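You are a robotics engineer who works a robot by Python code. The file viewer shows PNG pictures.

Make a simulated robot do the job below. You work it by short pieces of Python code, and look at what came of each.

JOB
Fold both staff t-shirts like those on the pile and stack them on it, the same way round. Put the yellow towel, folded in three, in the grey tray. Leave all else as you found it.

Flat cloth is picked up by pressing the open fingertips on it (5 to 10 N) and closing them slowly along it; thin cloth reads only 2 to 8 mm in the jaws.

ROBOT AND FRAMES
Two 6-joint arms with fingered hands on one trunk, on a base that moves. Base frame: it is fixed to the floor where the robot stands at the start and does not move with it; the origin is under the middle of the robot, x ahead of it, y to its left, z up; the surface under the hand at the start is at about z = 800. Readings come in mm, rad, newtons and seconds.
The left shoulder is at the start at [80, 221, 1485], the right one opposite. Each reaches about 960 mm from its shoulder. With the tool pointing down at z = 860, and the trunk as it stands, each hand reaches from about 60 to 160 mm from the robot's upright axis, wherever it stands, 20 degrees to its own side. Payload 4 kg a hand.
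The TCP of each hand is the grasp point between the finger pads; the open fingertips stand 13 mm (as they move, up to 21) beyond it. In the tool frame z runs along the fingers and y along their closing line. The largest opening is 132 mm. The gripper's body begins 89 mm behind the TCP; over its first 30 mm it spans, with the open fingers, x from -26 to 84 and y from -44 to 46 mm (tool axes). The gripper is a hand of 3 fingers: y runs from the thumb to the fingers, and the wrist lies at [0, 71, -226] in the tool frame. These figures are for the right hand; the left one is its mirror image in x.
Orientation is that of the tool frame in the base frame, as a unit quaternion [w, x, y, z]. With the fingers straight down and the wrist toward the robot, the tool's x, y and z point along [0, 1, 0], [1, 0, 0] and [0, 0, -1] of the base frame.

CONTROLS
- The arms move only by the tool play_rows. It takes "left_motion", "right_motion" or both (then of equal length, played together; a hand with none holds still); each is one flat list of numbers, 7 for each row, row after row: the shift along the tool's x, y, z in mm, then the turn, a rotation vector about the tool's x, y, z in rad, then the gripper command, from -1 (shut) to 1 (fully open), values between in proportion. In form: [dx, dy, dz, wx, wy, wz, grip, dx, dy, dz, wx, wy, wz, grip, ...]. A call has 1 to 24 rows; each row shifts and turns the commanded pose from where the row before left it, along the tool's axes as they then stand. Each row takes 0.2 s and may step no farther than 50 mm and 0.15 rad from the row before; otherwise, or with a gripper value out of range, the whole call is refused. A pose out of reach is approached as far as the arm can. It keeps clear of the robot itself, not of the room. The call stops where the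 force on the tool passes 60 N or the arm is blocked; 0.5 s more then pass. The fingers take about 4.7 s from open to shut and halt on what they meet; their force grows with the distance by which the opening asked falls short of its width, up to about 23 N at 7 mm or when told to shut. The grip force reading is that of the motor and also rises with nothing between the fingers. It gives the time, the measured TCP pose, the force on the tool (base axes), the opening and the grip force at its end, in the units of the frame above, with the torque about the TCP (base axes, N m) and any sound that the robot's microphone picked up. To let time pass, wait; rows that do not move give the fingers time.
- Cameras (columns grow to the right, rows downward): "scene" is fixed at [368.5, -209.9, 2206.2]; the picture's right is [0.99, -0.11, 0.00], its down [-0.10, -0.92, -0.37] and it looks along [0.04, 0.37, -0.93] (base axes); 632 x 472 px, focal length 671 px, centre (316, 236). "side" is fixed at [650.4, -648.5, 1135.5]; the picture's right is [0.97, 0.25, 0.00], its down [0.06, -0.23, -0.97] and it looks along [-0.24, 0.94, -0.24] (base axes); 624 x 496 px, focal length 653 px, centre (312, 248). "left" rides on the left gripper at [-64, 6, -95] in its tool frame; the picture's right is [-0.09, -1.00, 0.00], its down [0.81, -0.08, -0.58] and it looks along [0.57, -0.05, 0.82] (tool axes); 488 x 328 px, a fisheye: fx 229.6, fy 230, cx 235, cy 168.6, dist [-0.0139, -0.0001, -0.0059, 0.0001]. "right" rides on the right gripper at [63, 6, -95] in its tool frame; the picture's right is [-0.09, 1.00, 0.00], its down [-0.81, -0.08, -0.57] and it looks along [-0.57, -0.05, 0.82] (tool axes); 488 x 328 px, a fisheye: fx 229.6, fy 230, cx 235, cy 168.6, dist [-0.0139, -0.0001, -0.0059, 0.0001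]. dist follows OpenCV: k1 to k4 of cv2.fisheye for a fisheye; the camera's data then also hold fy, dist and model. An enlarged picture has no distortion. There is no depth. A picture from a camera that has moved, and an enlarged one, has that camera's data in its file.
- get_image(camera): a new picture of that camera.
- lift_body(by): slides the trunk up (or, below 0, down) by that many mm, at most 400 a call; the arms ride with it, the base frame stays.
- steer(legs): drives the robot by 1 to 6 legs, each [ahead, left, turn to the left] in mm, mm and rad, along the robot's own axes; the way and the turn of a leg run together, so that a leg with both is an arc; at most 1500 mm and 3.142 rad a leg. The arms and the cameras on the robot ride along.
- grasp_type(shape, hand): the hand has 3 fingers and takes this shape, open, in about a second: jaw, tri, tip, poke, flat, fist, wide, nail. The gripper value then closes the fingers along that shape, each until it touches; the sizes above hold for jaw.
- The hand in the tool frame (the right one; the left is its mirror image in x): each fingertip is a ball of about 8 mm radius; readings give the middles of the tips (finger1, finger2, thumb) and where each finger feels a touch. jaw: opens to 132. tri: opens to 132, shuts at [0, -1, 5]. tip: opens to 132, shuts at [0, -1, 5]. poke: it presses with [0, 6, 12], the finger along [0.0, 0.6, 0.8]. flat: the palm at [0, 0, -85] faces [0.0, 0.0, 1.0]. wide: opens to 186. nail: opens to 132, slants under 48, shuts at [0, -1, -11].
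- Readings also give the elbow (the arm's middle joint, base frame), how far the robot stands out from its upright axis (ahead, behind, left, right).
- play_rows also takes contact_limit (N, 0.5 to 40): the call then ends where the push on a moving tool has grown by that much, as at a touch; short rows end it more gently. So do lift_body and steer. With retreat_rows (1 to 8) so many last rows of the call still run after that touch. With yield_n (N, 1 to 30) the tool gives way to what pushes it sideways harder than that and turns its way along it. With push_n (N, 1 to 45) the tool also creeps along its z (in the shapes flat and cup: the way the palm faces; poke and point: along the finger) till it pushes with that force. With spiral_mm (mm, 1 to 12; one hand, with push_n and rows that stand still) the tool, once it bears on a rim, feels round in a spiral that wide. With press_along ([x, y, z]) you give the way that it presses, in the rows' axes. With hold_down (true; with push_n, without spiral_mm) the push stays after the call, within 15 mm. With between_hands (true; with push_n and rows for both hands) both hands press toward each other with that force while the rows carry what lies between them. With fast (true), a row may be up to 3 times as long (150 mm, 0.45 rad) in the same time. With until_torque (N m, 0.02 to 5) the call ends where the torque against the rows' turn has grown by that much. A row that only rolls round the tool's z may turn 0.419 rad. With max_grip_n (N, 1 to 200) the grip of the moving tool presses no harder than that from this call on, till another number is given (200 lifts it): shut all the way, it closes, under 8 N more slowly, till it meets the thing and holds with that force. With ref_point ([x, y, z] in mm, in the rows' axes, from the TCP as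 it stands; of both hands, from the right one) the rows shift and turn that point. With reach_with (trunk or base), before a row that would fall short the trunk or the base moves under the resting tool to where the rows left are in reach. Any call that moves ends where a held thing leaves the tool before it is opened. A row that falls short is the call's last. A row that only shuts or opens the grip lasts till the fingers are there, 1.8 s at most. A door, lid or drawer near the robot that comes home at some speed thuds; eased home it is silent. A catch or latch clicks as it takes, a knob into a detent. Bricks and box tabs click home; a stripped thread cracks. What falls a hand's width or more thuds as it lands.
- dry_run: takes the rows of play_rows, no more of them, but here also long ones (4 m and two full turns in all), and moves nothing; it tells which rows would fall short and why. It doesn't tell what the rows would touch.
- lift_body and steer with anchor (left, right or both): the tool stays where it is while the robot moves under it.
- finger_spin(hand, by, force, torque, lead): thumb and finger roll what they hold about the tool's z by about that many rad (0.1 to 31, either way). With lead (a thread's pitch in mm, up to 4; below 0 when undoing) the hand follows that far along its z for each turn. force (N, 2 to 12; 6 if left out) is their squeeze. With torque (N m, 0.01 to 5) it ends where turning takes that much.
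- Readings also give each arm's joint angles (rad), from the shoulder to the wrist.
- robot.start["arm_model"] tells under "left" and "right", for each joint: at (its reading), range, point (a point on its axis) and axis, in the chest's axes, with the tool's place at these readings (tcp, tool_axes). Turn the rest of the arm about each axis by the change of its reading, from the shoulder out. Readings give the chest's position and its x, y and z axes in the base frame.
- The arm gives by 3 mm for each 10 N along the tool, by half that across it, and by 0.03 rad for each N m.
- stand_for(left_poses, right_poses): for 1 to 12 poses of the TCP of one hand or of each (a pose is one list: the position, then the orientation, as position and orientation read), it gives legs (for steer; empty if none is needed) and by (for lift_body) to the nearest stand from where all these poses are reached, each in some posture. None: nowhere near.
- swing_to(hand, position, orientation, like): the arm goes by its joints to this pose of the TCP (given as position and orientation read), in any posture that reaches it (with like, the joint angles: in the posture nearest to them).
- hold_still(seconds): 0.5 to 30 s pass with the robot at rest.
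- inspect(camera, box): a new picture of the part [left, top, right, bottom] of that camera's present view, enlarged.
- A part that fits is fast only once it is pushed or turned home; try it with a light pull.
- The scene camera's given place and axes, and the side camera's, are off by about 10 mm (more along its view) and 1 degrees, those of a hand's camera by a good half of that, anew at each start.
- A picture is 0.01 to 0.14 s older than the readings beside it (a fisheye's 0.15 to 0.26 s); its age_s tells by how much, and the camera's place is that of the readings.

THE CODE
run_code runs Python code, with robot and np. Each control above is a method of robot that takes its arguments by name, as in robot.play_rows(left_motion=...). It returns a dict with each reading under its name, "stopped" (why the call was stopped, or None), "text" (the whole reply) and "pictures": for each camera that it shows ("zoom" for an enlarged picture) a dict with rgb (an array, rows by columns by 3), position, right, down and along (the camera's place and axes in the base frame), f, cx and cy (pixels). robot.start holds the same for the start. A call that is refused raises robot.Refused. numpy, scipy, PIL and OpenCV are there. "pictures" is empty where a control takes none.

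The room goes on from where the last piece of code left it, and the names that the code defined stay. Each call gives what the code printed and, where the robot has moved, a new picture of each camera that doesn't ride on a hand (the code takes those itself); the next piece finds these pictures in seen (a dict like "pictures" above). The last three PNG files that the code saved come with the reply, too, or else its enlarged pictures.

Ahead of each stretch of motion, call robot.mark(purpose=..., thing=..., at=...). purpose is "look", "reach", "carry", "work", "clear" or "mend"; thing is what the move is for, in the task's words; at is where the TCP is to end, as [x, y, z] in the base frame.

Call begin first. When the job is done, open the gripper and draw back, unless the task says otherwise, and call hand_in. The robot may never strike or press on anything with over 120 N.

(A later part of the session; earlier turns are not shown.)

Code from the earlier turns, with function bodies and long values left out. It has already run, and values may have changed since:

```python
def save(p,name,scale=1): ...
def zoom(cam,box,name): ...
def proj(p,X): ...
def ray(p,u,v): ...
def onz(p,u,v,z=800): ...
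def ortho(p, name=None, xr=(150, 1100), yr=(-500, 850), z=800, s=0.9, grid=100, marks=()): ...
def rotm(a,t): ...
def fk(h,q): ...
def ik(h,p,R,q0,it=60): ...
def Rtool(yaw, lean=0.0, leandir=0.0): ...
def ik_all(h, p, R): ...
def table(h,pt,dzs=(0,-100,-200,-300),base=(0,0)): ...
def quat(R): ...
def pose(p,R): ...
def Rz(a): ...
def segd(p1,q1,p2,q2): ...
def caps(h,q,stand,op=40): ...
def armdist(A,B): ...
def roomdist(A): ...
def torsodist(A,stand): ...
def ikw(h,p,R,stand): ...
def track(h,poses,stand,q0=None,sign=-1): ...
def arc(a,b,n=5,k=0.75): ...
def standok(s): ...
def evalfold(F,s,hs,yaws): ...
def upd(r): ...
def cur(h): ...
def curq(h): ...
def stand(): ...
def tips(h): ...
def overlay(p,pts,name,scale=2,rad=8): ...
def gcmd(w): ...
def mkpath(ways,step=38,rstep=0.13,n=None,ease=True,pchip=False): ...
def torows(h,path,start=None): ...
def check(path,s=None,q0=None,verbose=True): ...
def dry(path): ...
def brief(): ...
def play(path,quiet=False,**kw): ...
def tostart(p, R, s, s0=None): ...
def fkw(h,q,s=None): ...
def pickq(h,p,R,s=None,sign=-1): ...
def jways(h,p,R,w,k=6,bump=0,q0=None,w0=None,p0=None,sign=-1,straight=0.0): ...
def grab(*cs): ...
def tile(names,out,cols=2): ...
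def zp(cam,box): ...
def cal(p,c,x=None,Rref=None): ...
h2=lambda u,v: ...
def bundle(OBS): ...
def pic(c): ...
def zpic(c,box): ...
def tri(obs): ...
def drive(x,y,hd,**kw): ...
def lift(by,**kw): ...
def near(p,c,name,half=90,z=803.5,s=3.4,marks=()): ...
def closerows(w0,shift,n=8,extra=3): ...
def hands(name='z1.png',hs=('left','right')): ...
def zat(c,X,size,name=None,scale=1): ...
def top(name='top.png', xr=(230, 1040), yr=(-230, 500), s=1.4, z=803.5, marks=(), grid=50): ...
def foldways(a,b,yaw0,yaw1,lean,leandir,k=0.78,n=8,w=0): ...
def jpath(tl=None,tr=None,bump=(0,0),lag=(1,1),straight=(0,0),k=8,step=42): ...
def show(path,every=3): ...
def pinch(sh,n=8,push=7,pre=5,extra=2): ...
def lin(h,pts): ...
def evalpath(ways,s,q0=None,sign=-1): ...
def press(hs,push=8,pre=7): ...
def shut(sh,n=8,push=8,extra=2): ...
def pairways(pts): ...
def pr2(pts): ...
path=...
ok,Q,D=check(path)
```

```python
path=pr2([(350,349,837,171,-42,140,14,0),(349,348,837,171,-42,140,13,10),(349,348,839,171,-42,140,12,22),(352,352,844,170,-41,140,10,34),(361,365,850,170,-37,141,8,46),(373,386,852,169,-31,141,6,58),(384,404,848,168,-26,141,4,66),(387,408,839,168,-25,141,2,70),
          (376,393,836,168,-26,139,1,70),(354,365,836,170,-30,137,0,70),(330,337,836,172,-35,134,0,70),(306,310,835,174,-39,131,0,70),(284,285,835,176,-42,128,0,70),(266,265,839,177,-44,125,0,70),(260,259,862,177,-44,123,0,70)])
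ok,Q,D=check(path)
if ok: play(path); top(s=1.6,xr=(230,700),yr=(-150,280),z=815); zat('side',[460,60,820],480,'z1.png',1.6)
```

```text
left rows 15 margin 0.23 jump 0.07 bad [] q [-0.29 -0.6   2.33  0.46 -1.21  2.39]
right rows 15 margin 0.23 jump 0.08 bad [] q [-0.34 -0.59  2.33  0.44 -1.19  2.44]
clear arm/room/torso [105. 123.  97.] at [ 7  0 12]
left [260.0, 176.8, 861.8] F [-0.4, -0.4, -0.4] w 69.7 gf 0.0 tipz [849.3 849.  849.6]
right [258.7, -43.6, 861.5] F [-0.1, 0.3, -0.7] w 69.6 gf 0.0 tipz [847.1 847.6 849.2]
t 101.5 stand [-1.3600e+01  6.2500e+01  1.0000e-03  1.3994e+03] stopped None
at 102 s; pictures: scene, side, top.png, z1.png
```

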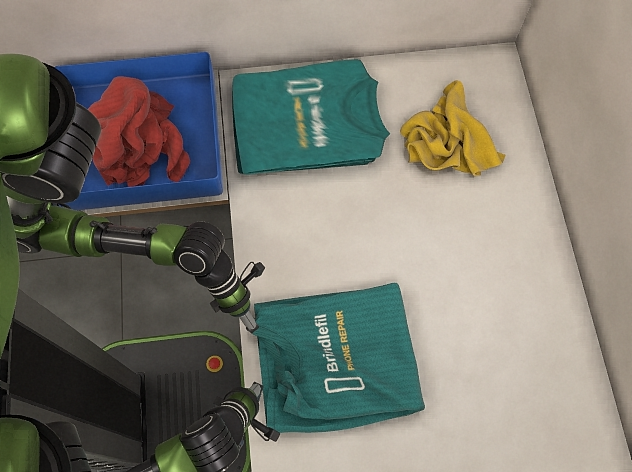

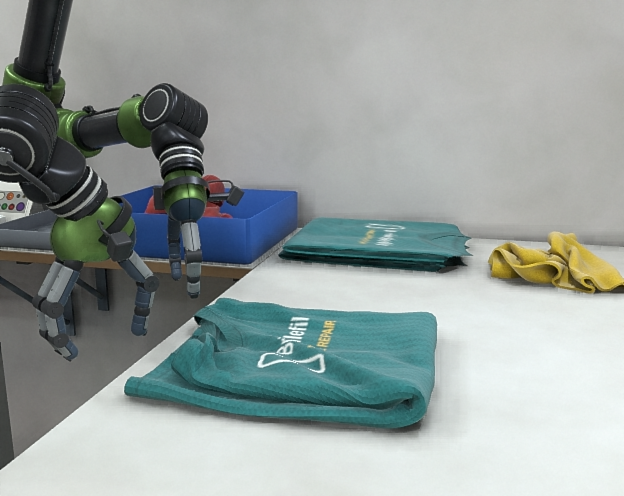

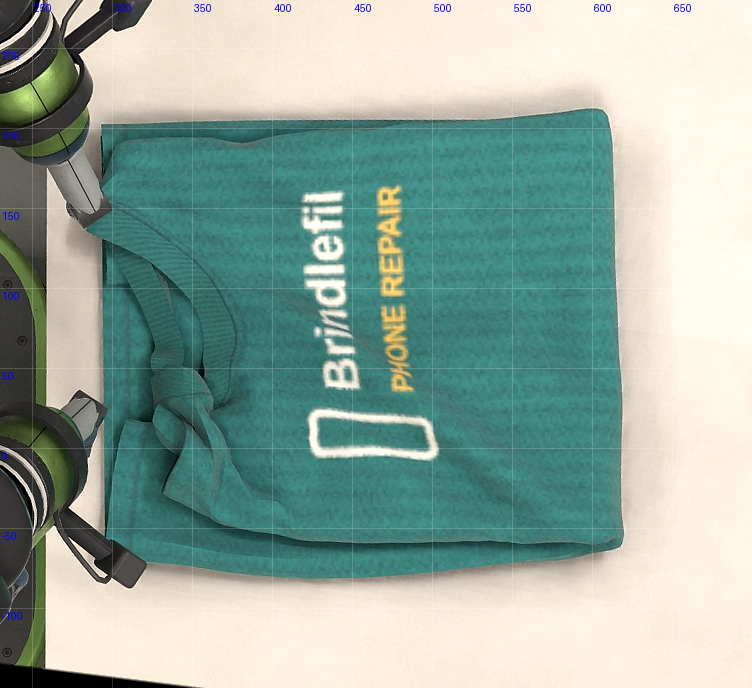

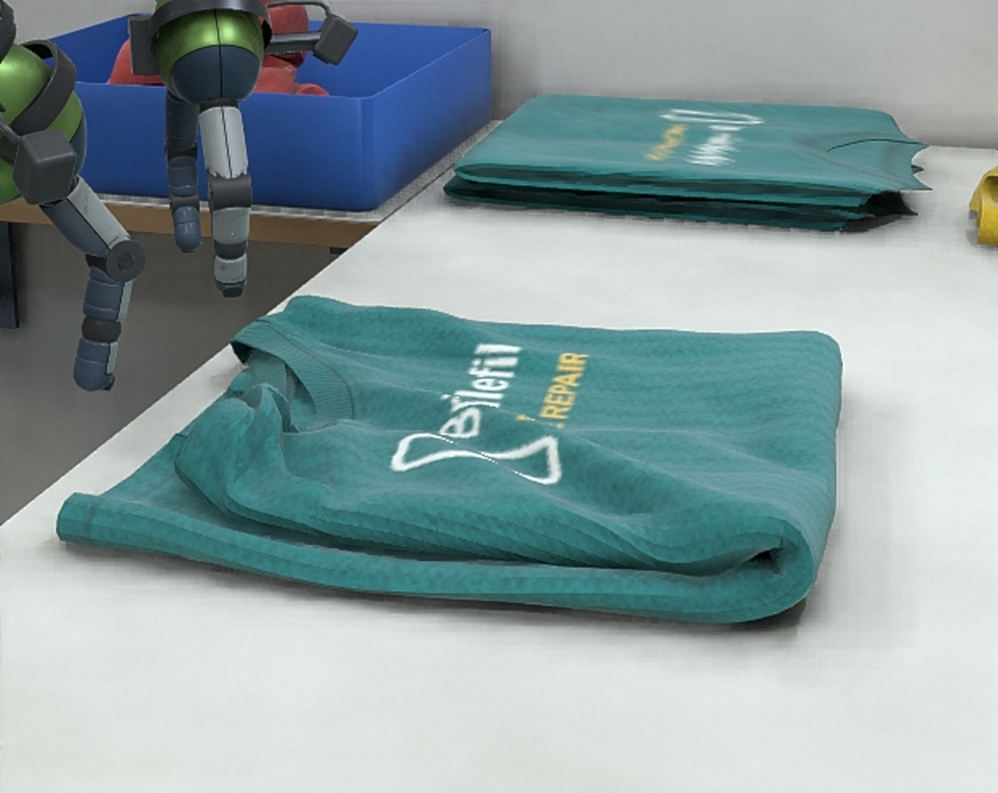

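```python
zs=zat('scene',[350,10,825],210,'z1.png',1.8); zd=zat('side',[350,0,825],170,'z2.png',1.8); hands('z3.png')
```

```text
at 102 s; pictures: z1.png, z2.png, z3.png
```

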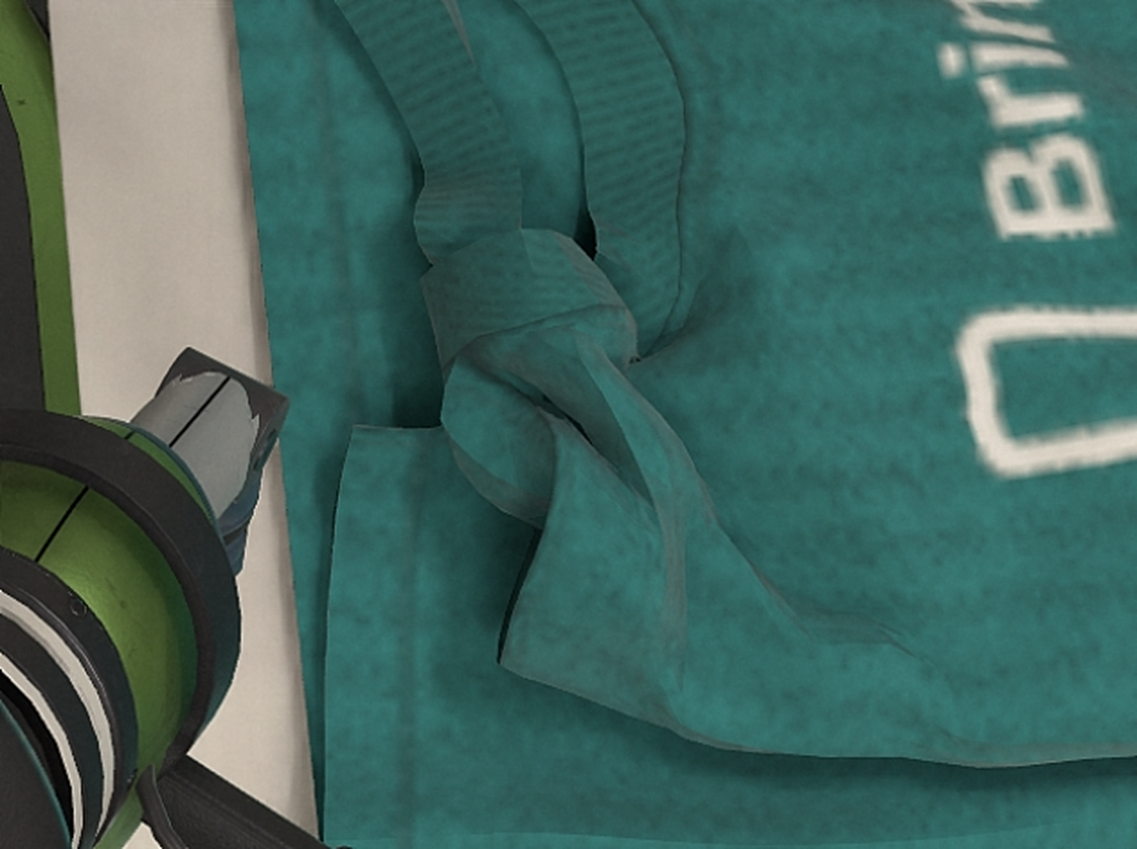

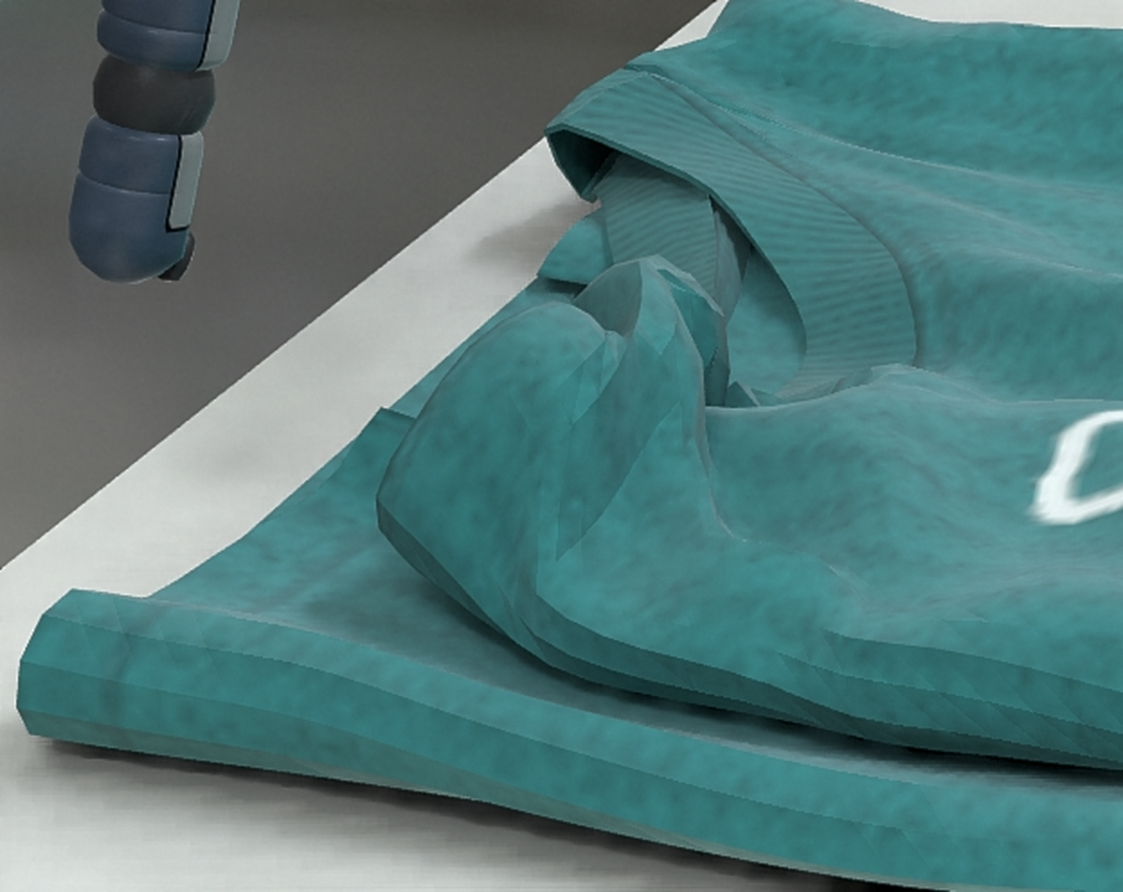

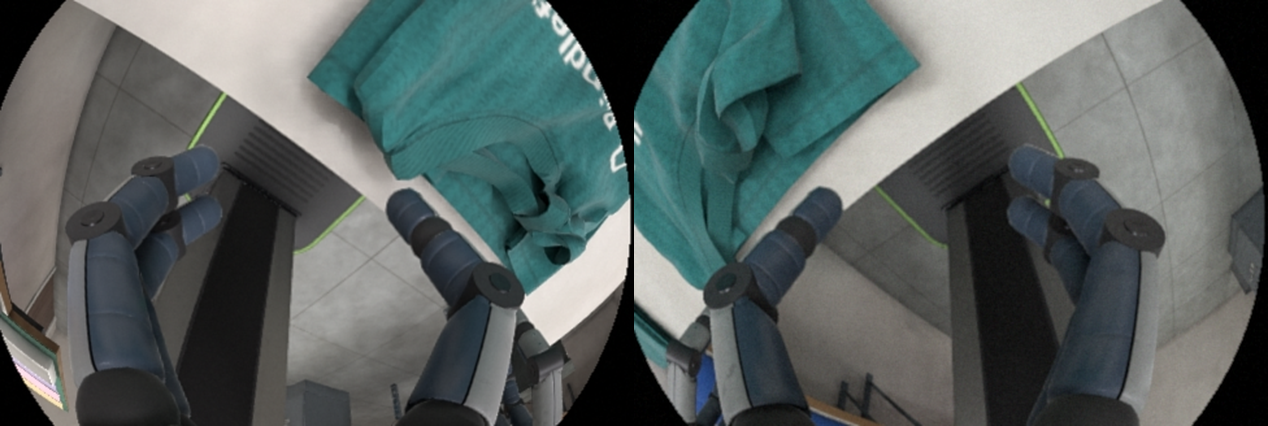

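```python
sc_=lambda u,v,k:((u+.5)/k-.5,(v+.5)/k-.5)
def epi(pa,uva,pb,zs_=(810,820,830,840,850,860),k=1):
    for z in zs_:
        X=onz(pa,*uva,z); print(np.round(X),np.round((proj(pb,X)+.5)*k))
for n,uv in dict(tip=(636,358),top=(560,320),bump1=(490,390),corner=(500,660),collar=(520,235)).items():
    print(n); epi(zs,sc_(*uv,1.8),zd,(825,835,845,855),1.8)
zl=zpic('left',[370,130,480,230]); zr=zpic('right',[20,20,150,160]); save(zl,'a.png',1.3); save(zr,'b.png',1.3); tile(['a.png','b.png'],'z1.png')
```

```text
tip
[363.  22. 825.] [704. 404.]
[363.  20. 835.] [698. 348.]
[363.  19. 845.] [692. 292.]
[363.  17. 855.] [685. 235.]
top
[350.  31. 825.] [647. 374.]
[350.  29. 835.] [642. 319.]
[350.  27. 845.] [636. 264.]
[350.  26. 855.] [630. 208.]
bump1
[336.  20. 825.] [534. 392.]
[336.  18. 835.] [528. 337.]
[336.  16. 845.] [523. 281.]
[336.  15. 855.] [517. 224.]
corner
[332. -29. 825.] [374. 517.]
[333. -30. 835.] [368. 458.]
[333. -32. 845.] [362. 398.]
[333. -33. 855.] [356. 338.]
collar
[344.  47. 825.] [656. 332.]
[344.  46. 835.] [650. 278.]
[344.  44. 845.] [644. 224.]
[345.  42. 855.] [638. 169.]
at 102 s; pictures: z1.png
```

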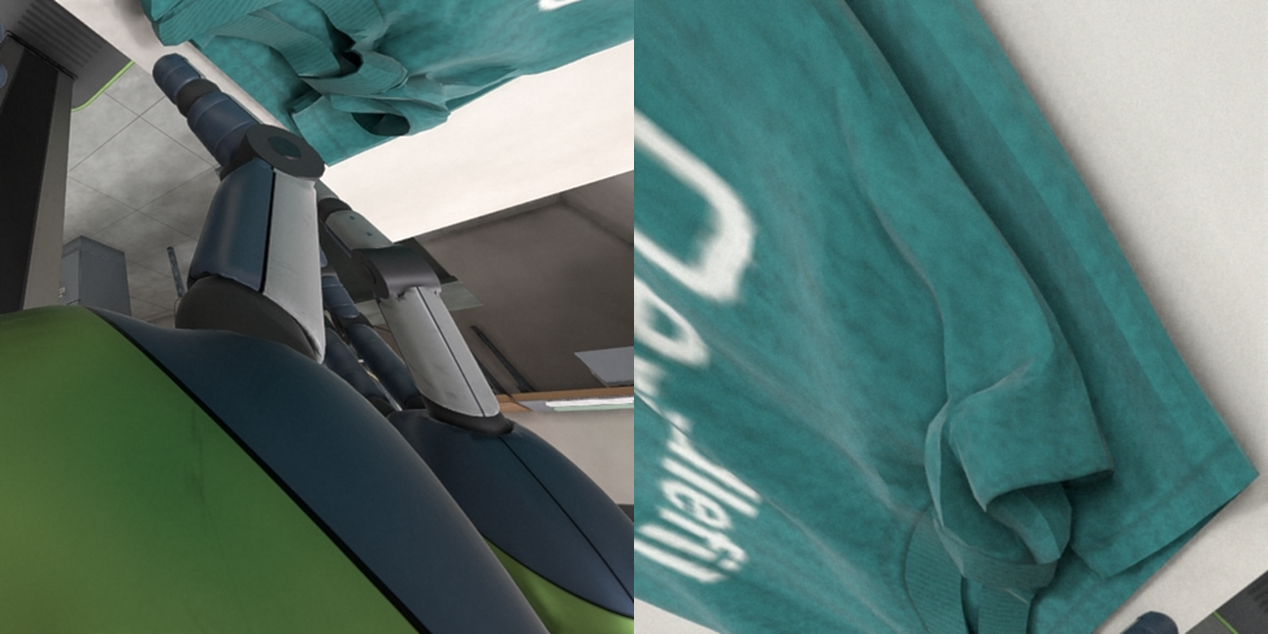

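```python
def bytip(pt,R,w,which='thumb'):
    # TCP so that the lowest point of that tip is at pt
    o=np.array([0,-(w/2+9),4.3]) if which=='thumb' else np.array([0,w/2+8,5.])
    return (np.array(pt,float)+[0,0,8]-R@o,R,w)
def Rth(yaw,t=12): return Rtool(yaw,t,yaw)   # thumb lower
robot.mark(purpose='mend',thing='teal t-shirt, right collar tip',at=[255,-45,845])
path=mkpath({'right':[bytip([345,18,868],Rth(-125,8),60),bytip([385,36,856],Rth(-130),50),bytip([386,36,826],Rth(-130),50),bytip([372,29,822],Rth(-130),50),bytip([330,9,821],Rth(-127),50),bytip([285,-12,819],Rth(-124),50),bytip([268,-20,824],Rth(-122),50),bytip([262,-24,850],Rth(-122),50)]},step=22,pchip=True)
ok,Q,D=check(path)
if ok and D[0]>15: play(path); top(s=1.6,xr=(230,700),yr=(-150,280),z=815); zat('side',[460,60,820],480,'z1.png',1.6)
```

```text
right rows 16 margin 0.22 jump 0.09 bad [] q [-0.48 -0.51  2.34  0.25 -1.41  2.62]
clear arm/room/torso [ 94. 126.  99.] at [ 9 12  0]
left [260.4, 176.6, 862.2] F [0.0, -0.7, -0.2] w 69.7 gf 0.1 tipz [849.7 849.4 850. ]
right [245.1, -51.6, 868.9] F [-0.4, 0.4, -0.8] w 51.2 gf 0.0 tipz [862.8 862.7 849.7]
t 105.5 stand [-1.3600e+01  6.2500e+01  1.0000e-03  1.3994e+03] stopped None
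at 106 s; pictures: scene, side, top.png, z1.png
```

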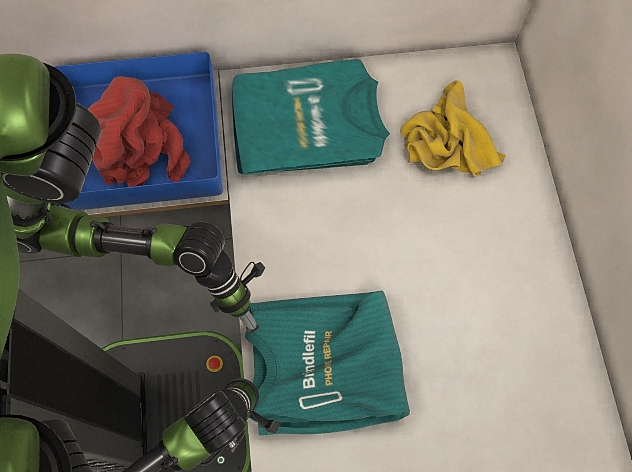

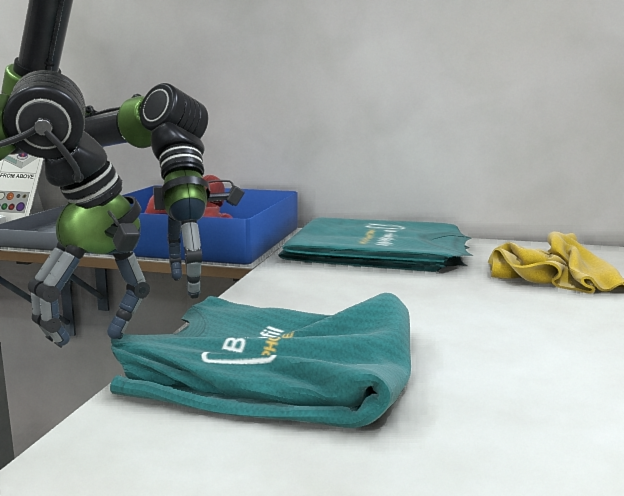

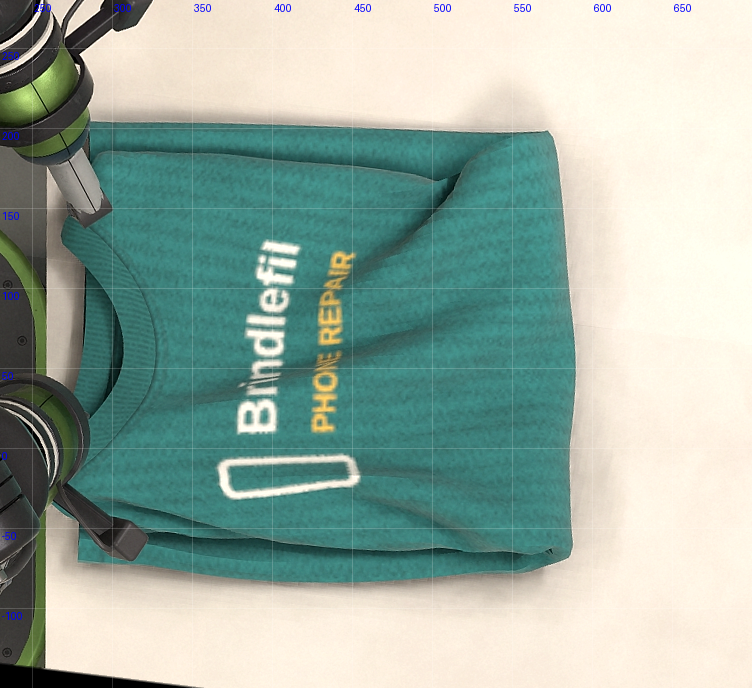

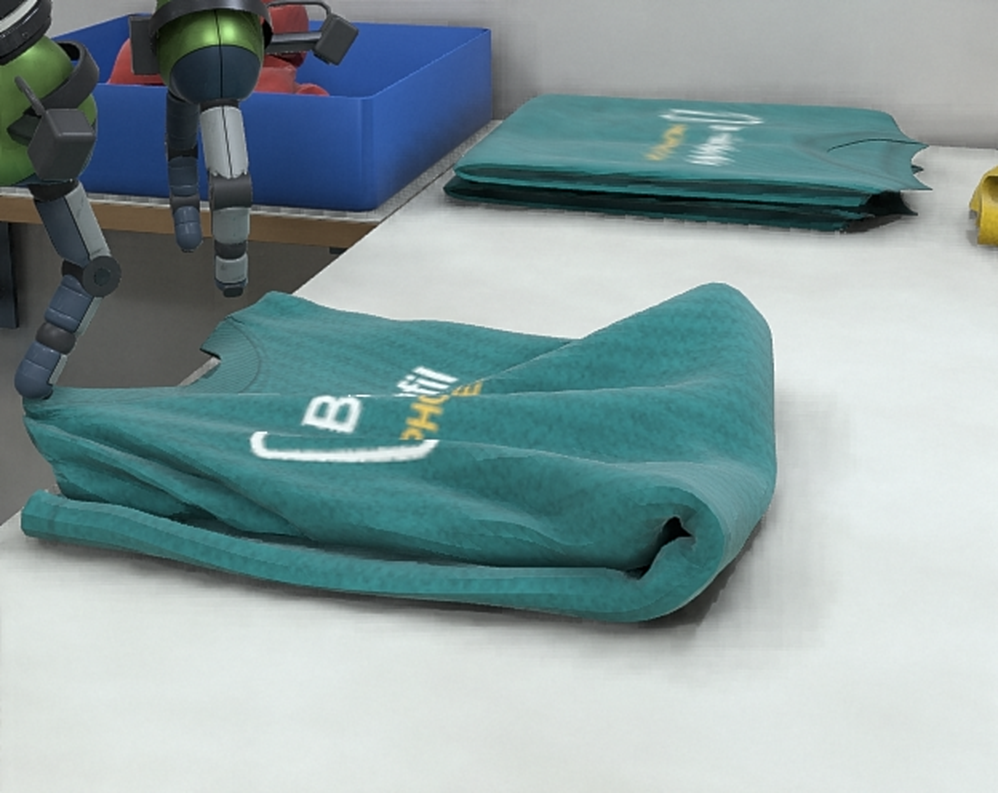

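```python
hands('z3.png'); zat('side',[280,-20,835],130,'a.png'); zat('side',[540,60,835],200,'b.png'); tile(['a.png','b.png'],'z1.png'); print(tips('right'))
```

```text
[[237.57855184 -86.24227411 870.83666256]
 [217.89241623 -73.40305669 870.66184686]
 [262.85695982 -23.78190564 857.72619114]]
at 106 s; pictures: z3.png, z1.png
```

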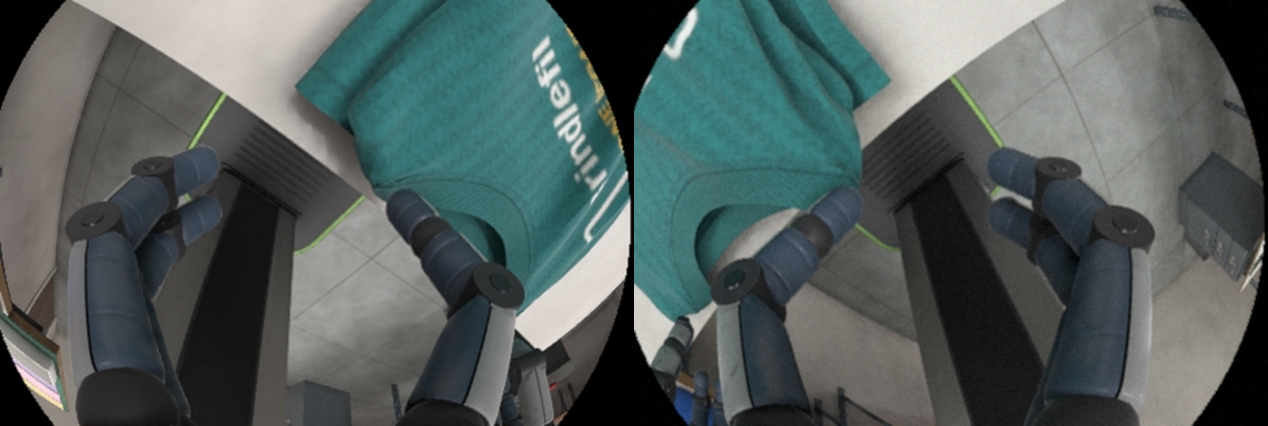

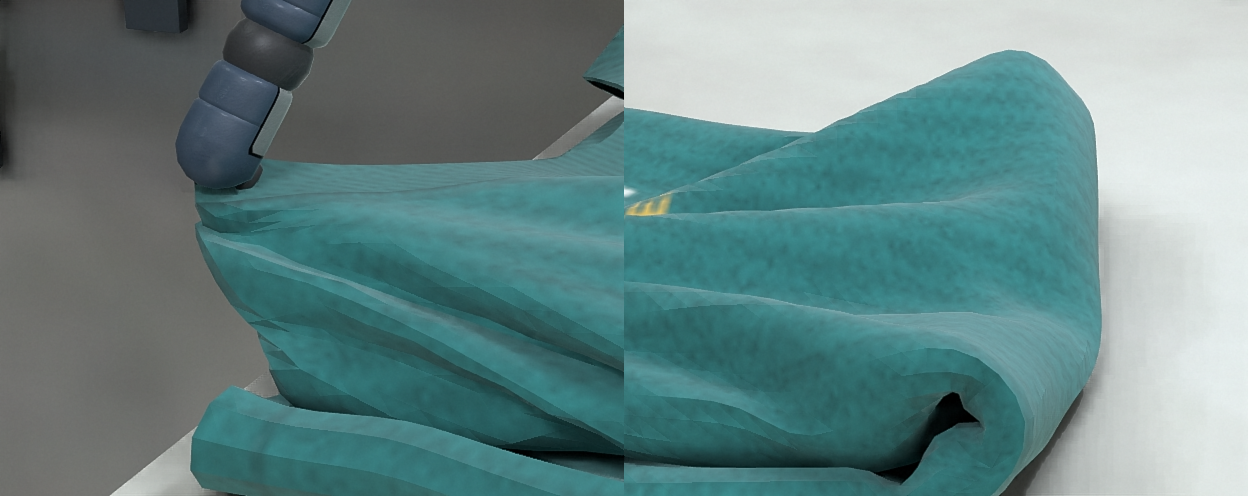

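```python
robot.mark(purpose='mend',thing='teal t-shirt, free the collar from the thumb',at=[310,-25,885])
path=mkpath({'right':[bytip([285,-14,838],Rth(-124),50),bytip([312,-4,836],Rth(-125,6),50),bytip([328,2,846],Rth(-126,0),50),bytip([332,4,868],Rth(-126,-4),50)]},step=16,pchip=True)
ok,Q,D=check(path)
if ok and D[0]>15: play(path); zat('side',[320,0,845],150,'a.png'); zat('side',[440,60,820],450,'b.png'); tile(['a.png','b.png'],'z1.png')
```

```text
right rows 8 margin 0.25 jump 0.06 bad [] q [-0.32 -0.46  2.29  0.45 -1.2   2.49]
clear arm/room/torso [105. 142.  99.] at [2 3 0]
left [260.4, 176.7, 862.2] F [-0.4, -0.6, -0.2] w 69.7 gf 0.1 tipz [849.7 849.4 850. ]
right [311.8, -23.0, 877.3] F [-0.6, 0.5, -0.9] w 50.8 gf 0.1 tipz [862.2 862.1 867.4]
t 107.9 stand [-1.3600e+01  6.2500e+01  1.0000e-03  1.3994e+03] stopped None
at 108 s; pictures: scene, side, z1.png
```

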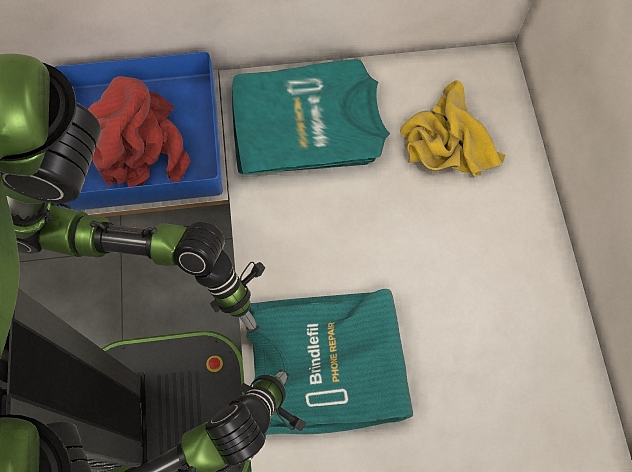

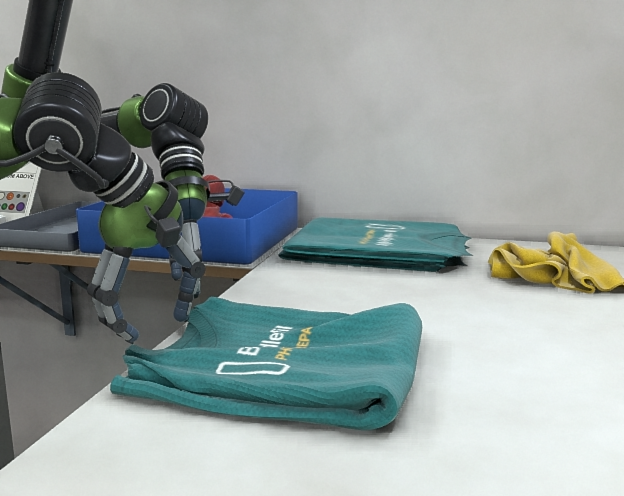

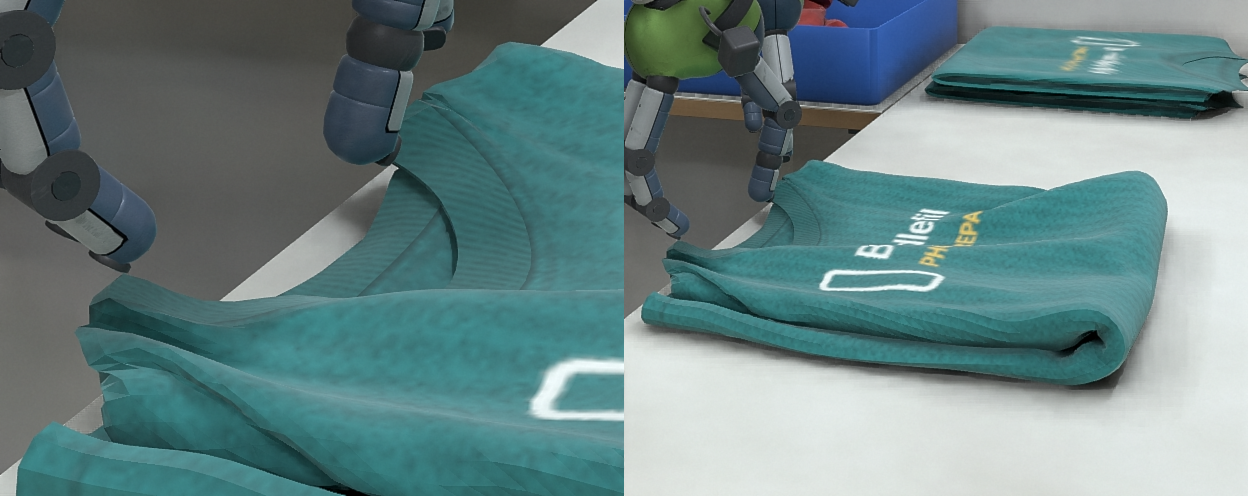

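```python
top(s=1.6,xr=(230,700),yr=(-150,280),z=820)
for h in('left','right'):
  for cz in (1399,1485):
    for bx in (-13,60,130):
      s=(bx,62,0,cz); txt=''
      for sg in (-1,1):
        okk=[]
        for yaw in range(-180,180,10):
            so=[a for a in ikw(h,[450,70,826],Rtool(yaw),s) if np.sign(a[0][4])==sg and a[1]>0.04]
            okk.append('#' if so else '.')
        txt+=' '+''.join(okk)
      print(h.ljust(5),cz,str(bx).rjust(4),txt)
sc=pic('scene'); sd=pic('side')
print('bin rim',tri([(sc,(221,185)),(sd,(256,221))]),tri([(sc,(209,52)),(sd,(297,192))]))
```

```text
left  1399  -13  ########...............##########.## ########...............########.....
left  1399   60  #######................#########..## #######................########....#
left  1399  130  ######................##########.### ######................########....##
left  1485  -13  ############........#############.## ############........############...#
left  1485   60  ##########..........############..## ##########..........###########....#
left  1485  130  #########...........############.### #########...........###########...##
right 1399  -13  ###.##########...............####### #.....########...............#######
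right 1399   60  ###..#########................###### ##....########................######
right 1399  130  ####..#########................##### ###....########................#####
right 1485  -13  ###.##############.......########### ##...#############.......###########
right 1485   60  ####.############..........######### ##....###########..........#########
right 1485  130  ####.############...........######## ###....##########...........########
bin rim (array([256.91993067, 459.72199402, 888.30335723]), [7.1, 7.1]) (array([244.96057826, 812.33432396, 886.63386109]), [2.1, 2.1])
at 108 s; pictures: top.png
```

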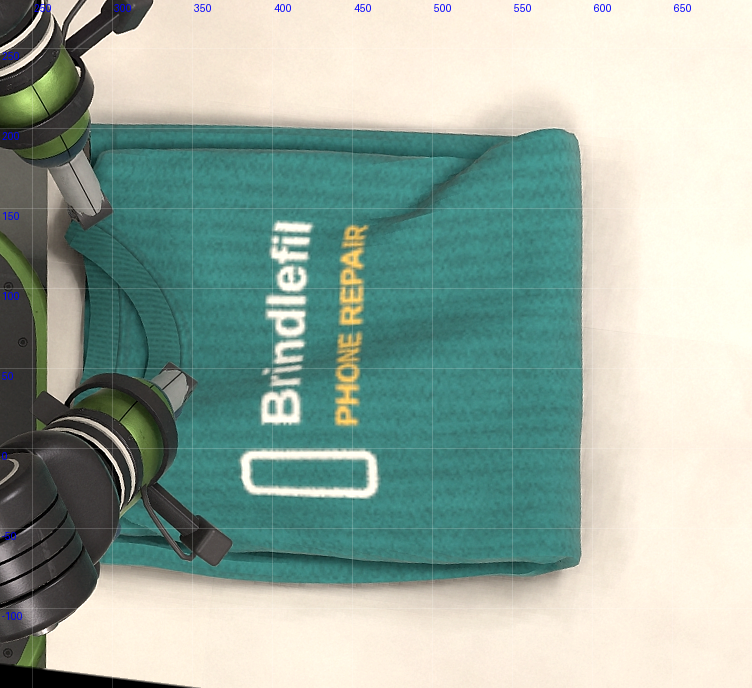

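```python
def placeways(yl,yr,yawL,yawR,n=6):
    pts=[(655,1195,15),(600,1120,20),(500,1010,25),(400,920,28),(318,850,28)]
    return {'left':[(np.array([x,yl,z],float),Rtool(yawL,l,0),0) for x,z,l in pts],'right':[(np.array([x,yr,z],float),Rtool(yawR,l,0),0) for x,z,l in pts]}
res=[]
for hd in (0,15,30,45):
 for bx in (-60,0,60,120):
  for by in (200,260,320,380):
   for cz in (1480,1530,1580):
    s=(bx,by,np.radians(hd),cz)
    if not standok(s): continue
    for yl,yr in ((0,0),(20,20),(-20,20),(20,-20),(-20,-20),(0,25)):
        a=evalpath(placeways(750,556,yl,yr),s)
        if a: res.append((round(min(a[0],a[1][0]/100,a[1][1]/60,a[1][2]/150),2),bx,by,hd,cz,yl,yr,round(a[0],2),np.round(a[1])))
for r in sorted(res,key=lambda r:-r[0])[:15]: print(*r)
print(len(res))
```

```text
0.01 0 260 15 1580 -20 -20 0.01 [ 34.  21. 158.]
1
at 108 s; pictures: none, as the robot has not moved
```

```python
def placeways(yl,yr,yawL,yawR,n=6):
    pts=[(655,1195,60),(600,1120,55),(500,1010,45),(400,920,35),(318,850,30)]
    return {'left':[(np.array([x,yl,z],float),Rtool(yawL,l,yawL),0) for x,z,l in pts],'right':[(np.array([x,yr,z],float),Rtool(yawR,l,yawR),0) for x,z,l in pts]}
res=[]
for hd in (0,15,30,45):
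 for bx in (-60,0,60,120):
  for by in (200,260,320,380):
   for cz in (1480,1530,1580):
    s=(bx,by,np.radians(hd),cz)
    if not standok(s): continue
    for yl,yr in ((0,0),(15,15),(25,25),(10,25),(-15,-15),(0,25)):
        a=evalpath(placeways(750,556,yl,yr),s)
        if a: res.append((round(min(a[0],a[1][0]/100,a[1][1]/60,a[1][2]/150),2),bx,by,hd,cz,yl,yr,round(a[0],2),np.round(a[1])))
for r in sorted(res,key=lambda r:-r[0])[:15]: print(*r)
print(len(res))
```

```text
0.35 0 200 30 1580 25 25 0.35 [ 38.  21. 173.]
0.34 0 260 15 1580 25 25 0.36 [ 34.  21. 158.]
0.33 -60 200 30 1530 25 25 0.33 [ 41.  20. 184.]
0.31 0 320 15 1580 25 25 0.32 [ 50.  19. 129.]
0.3 -60 260 15 1530 25 25 0.3 [ 41.  20. 169.]
0.3 -60 260 30 1580 25 25 0.37 [ 52.  18. 187.]
0.3 0 260 30 1580 25 25 0.3 [ 48.  19. 164.]
0.29 -60 320 15 1580 25 25 0.42 [ 52.  18. 168.]
0.28 -60 320 15 1530 25 25 0.28 [ 52.  18. 160.]
0.27 -60 320 30 1580 25 25 0.31 [ 52.  16. 164.]
0.27 0 200 45 1580 25 25 0.27 [ 50.  20. 186.]
0.25 60 320 15 1580 25 25 0.25 [38. 21. 86.]
0.25 -60 260 30 1530 25 25 0.25 [ 51.  18. 178.]
0.25 0 320 30 1580 25 25 0.25 [ 52.  17. 149.]
0.25 60 200 30 1580 25 25 0.29 [ 25.  23. 162.]
496
at 108 s; pictures: none, as the robot has not moved
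```

```python
S4=(-13,260,np.radians(15),1560)
def spinways(c0,c1,y0,y1,z=822,n=12,w=132):
    return [(np.r_[np.array(c0)+(np.array(c1)-np.array(c0))*t,z],Rtool(y0+(y1-y0)*t),w) for t in np.linspace(0,1,n+1)]
for y0 in (-135,-120,-110):
  for c1 in ((490,200),(490,130),(480,260)):
    qs,m=track('right',[(a[0],a[1]) for a in spinways((435,60),c1,y0,y0+180)],S4); print(y0,c1,np.round(m,2),None if qs is None else (np.round(qs[0],1),np.round(qs[-1],1)))
for yc in (130,200,260):
    a=evalpath({'left':[([350,yc+97,825],Rtool(15,35,15)),([450,yc+97,1000],Rtool(15,45,15)),([560,yc+200,1190],Rtool(15,60,15))],'right':[([350,yc-97,825],Rtool(15,35,15)),([450,yc-97,1000],Rtool(15,45,15)),([560,yc+6,1190],Rtool(15,60,15))]},S4); print(yc,a and (a[0],a[1]))
print(evalpath(placeways(750,556,18,18),S4)[:2])
```

```text
-135 (490, 200) 0.13 (array([ 0.5, -0.2,  1.5,  0.7, -1. ,  1.8]), array([-0.1,  0.3,  0.8, -0.2, -1.8, -0.4]))
-135 (490, 130) 0.1 (array([ 0.5, -0.2,  1.5,  0.7, -1. ,  1.8]), array([-0. ,  0.3,  0.9, -0.3, -1.8, -0.5]))
-135 (480, 260) 0.15 (array([ 0.5, -0.2,  1.5,  0.7, -1. ,  1.8]), array([-0.3,  0.4,  0.7, -0.2, -1.8, -0.2]))
-120 (490, 200) 0.11 (array([ 0.5, -0.2,  1.4,  0.7, -1.2,  1.6]), array([-0.2,  0.3,  0.9, -0.4, -1.8, -0.6]))
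-120 (490, 130) 0.1 (array([ 0.5, -0.2,  1.4,  0.7, -1.2,  1.6]), array([-0. ,  0.2,  1. , -0.5, -1.7, -0.7]))
-120 (480, 260) 0.13 (array([ 0.5, -0.2,  1.4,  0.7, -1.2,  1.6]), array([-0.3,  0.4,  0.7, -0.3, -1.8, -0.4]))
-110 (490, 200) 0.11 (array([ 0.5, -0.1,  1.4,  0.7, -1.3,  1.5]), array([-0.2,  0.3,  0.9, -0.5, -1.7, -0.7]))
-110 (490, 130) 0.09 (array([ 0.5, -0.1,  1.4,  0.7, -1.3,  1.5]), array([-0.1,  0.2,  1. , -0.5, -1.7, -0.8]))
-110 (480, 260) 0.12 (array([ 0.5, -0.1,  1.4,  0.7, -1.3,  1.5]), array([-0.3,  0.4,  0.8, -0.4, -1.7, -0.6]))
130 (np.float64(0.11685274116328515), array([35.64064637, 90.0299394 ,  9.08978142]))
200 (np.float64(0.12022672126251566), array([35.6446702 , 90.29170558, 38.5695153 ]))
260 (np.float64(0.11717594595983716), array([35.63088591, 90.49168858, 75.36965667]))
(np.float64(0.32500354394551056), array([ 32.41022119,  15.17150657, 159.73000665]))
at 108 s; pictures: none, as the robot has not moved
```

```python
robot.mark(purpose='reach',thing='teal t-shirt, to turn it round',at=[435,60,835])
lift(160); drive(*S4[:3])
path=jpath(([345,400,960],Rtool(15,35,15),70),([437,60,872],Rtool(-135),132),straight=(.5,.8))
ok,Q,D=check(path); show(path)
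if ok and D[0]>20: play(path)
```

```text
left [259.8, 176.9, 1021.1] F [-0.3, -0.5, 0.0] w 69.7 gf 0.1 tipz [1008.6 1008.3 1008.9]
right [311.9, -22.5, 1037.0] F [-0.6, 0.9, -1.1] w 50.8 gf 0.1 tipz [1021.9 1021.9 1027.1]
t 110.3 stand [-1.3600e+01  6.2500e+01  1.0000e-03  1.5592e+03] stopped None
left [220.4, 441.5, 1021.9] F [0.1, -0.6, 0.0] w 69.7 gf 0.0 tipz [1009.4 1009.1 1009.7]
right [322.3, 262.6, 1037.8] F [-0.4, -0.6, -0.1] w 50.8 gf 0.0 tipz [1022.8 1022.7 1027.8]
t 112.5 stand [-1.5700e+01  2.5610e+02  2.6400e-01  1.5592e+03] stopped None
left rows 19 margin 0.24 jump 0.12 bad [] q [-0.64 -0.23  1.91  0.06 -1.75  0.64]
right rows 19 margin 0.29 jump 0.05 bad [] q [ 0.46 -0.25  1.67  0.65 -1.08  1.95]
clear arm/room/torso [122. 162.  59.] at [ 0 18 10]
left [[223, 442, 1020], [242, 446, 1007], [265, 447, 996], [289, 442, 987], [312, 431, 978], [333, 415, 968], [345, 400, 960]]
right [[326, 258, 1034], [346, 227, 1007], [367, 194, 979], [387, 160, 951], [406, 124, 923], [424, 88, 894], [437, 60, 872]]
left [345.7, 398.6, 959.4] F [-0.2, -0.4, 0.5] w 69.7 gf 0.1 tipz [972.2 971.5 922.1]
right [437.3, 59.2, 871.7] F [-0.7, 0.6, -0.4] w 130.2 gf 0.0 tipz [858.1 858.2 860. ]
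t 117.6 stand [-1.5700e+01  2.5590e+02  2.6400e-01  1.5592e+03] stopped None
at 118 s; pictures: scene, side
```

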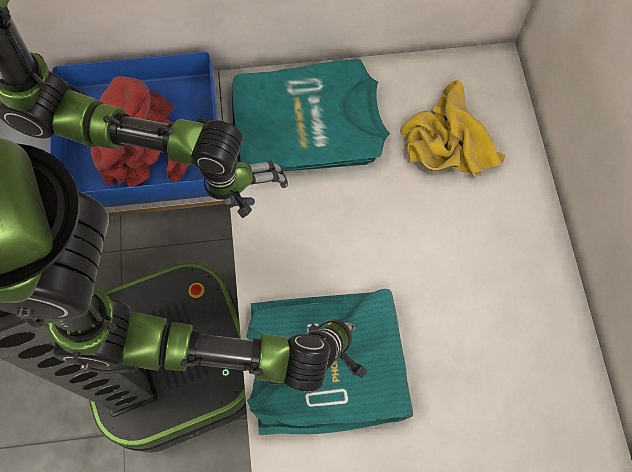

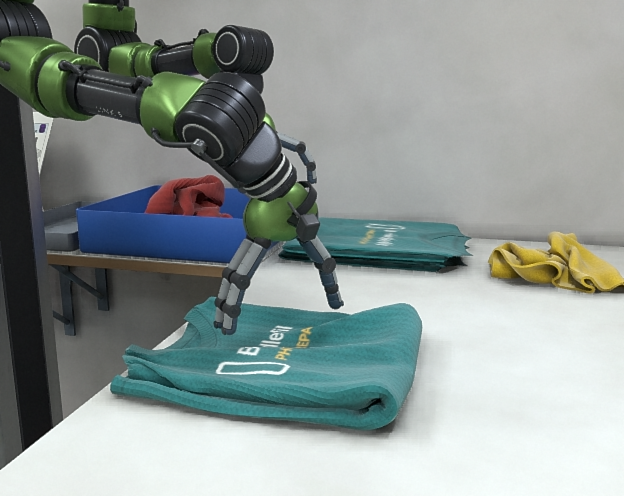

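```python
play(mkpath({'right':[([437,60,838],Rtool(-135),132)]},n=3),quiet=True)
press(('right',),4,7)
z0=cur('right')[0][2]
sp=spinways((437,60),(520,230),-135,45,z=z0,n=24)[1:]
robot.mark(purpose='work',thing='teal t-shirt, turn it the same way round as the pile',at=[520,230,float(z0)])
play({'right':sp[:5]},push_n=4)
```

```text
touch {'right': ([816.4, 816.5, 816.9], 0.8)}
left [345.8, 398.6, 959.3] F [-0.2, -0.3, 0.2] w 69.7 gf 0.0 tipz [972.1 971.4 922. ]
right [454.6, 95.0, 824.7] F [-1.6, -0.2, 2.1] w 131.7 gf 0.1 tipz [812.2 811.6 812.7]
t 122.5 stand [-1.5700e+01  2.5590e+02  2.6400e-01  1.5592e+03] stopped None
at 123 s; pictures: scene, side
```

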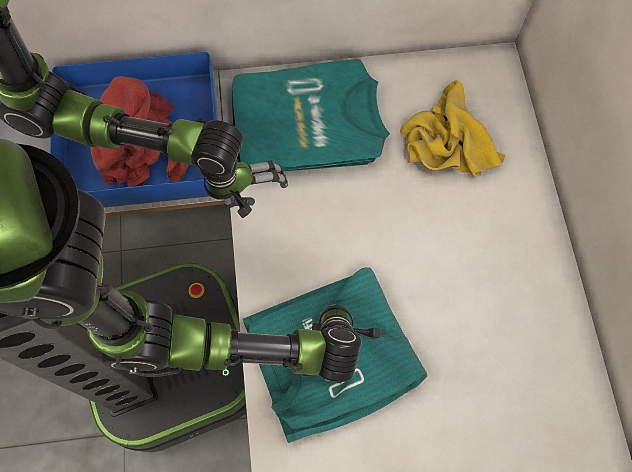

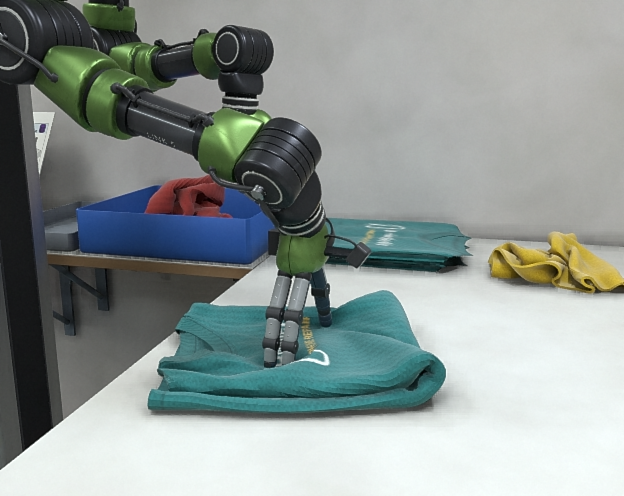

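```python
sc=pic('scene')
def ang(a,b,z=810):
    A,B=onz(sc,*a,z),onz(sc,*b,z); return np.degrees(np.arctan2(*(B-A)[1::-1]))
print(ang((287,442),(427,378)),ang((259,434),(412,418)),ang((243,321),(371,267)),ang((252,303),(388,290)))
p,R=cur('right'); yaw=np.degrees(np.arctan2(R[1,1],R[0,1])); print(yaw)
press(('right',),5,3)
p,R=cur('right')
sp=spinways(p[:2],(505,215),yaw,20,z=p[2],n=16)[1:]
check({'right':sp}); play({'right':sp},push_n=5)
```

```text
16.75728302400094 -1.293850513920684 16.71797861086119 -1.3509945198920286
-97.79580024036872
touch {'right': ([811.3, 810.9, 812.4], 3.1)}
right rows 16 margin 0.18 jump 0.09 bad [] q [-0.11  0.46  0.63  0.01 -1.79  0.02]
clear arm/room/torso [122. 114. 138.] at [15  0  0]
left [345.5, 398.8, 959.5] F [-0.1, -0.5, 0.2] w 69.7 gf 0.0 tipz [972.4 971.6 922.2]
right [505.7, 215.7, 822.7] F [-1.1, -1.5, 4.1] w 131.2 gf 0.0 tipz [810.2 809.8 810.4]
t 128.1 stand [-1.5700e+01  2.5590e+02  2.6400e-01  1.5592e+03] stopped None
at 128 s; pictures: scene, side
```

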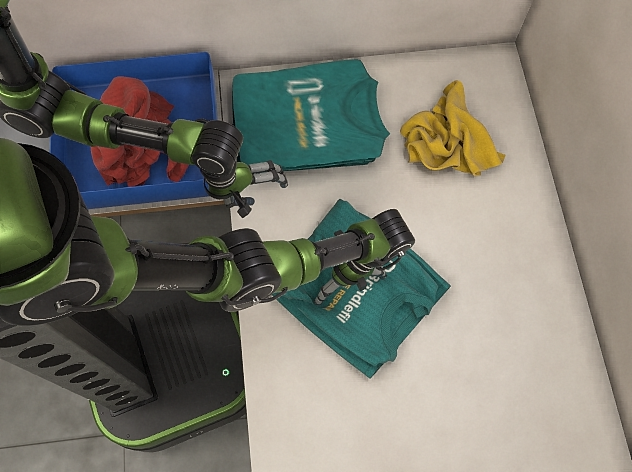

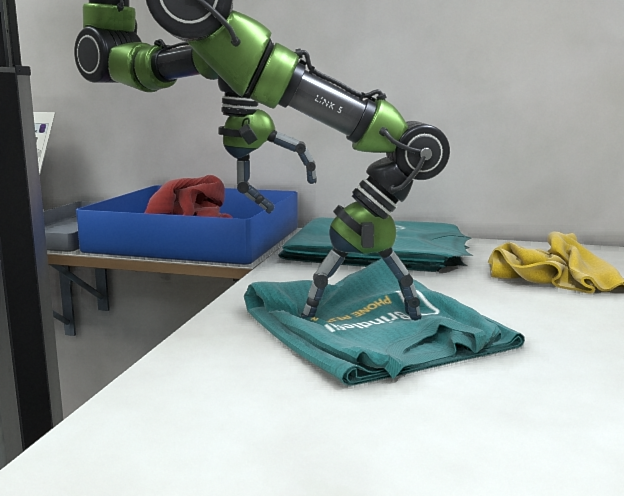

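```python
sc=pic('scene')
a1=ang((370,378),(279,299)); a2=ang((451,286),(410,249)); print(a1,a2)
p,R=cur('right'); yaw=np.degrees(np.arctan2(R[1,1],R[0,1])); rest=180-(a1+a2)/2+1; print(yaw,rest)
sp=spinways(p[:2],(520,232),yaw,yaw+rest,z=p[2],n=7)[1:]
ok,Q,D=check({'right':sp})
if ok: play({'right':sp},push_n=5); top(s=1.6,xr=(300,760),yr=(20,450),z=815)
```

```text
131.45254268792237 127.55623760893026
19.53576872097183 51.495609851573676
right rows 7 margin 0.24 jump 0.10 bad [] q [-0.24  0.46  0.62 -0.45 -1.64 -0.64]
clear arm/room/torso [ 87. 113. 138.] at [6 0 0]
left [345.5, 399.0, 959.5] F [-0.2, -0.4, 0.0] w 69.7 gf 0.0 tipz [972.4 971.6 922.2]
right [520.6, 232.7, 822.8] F [-0.2, -1.4, 4.6] w 131.6 gf 0.1 tipz [809.7 809.8 810.3]
t 132.5 stand [-1.5700e+01  2.5590e+02  2.6400e-01  1.5592e+03] stopped None
at 134 s; pictures: scene, side, top.png
```

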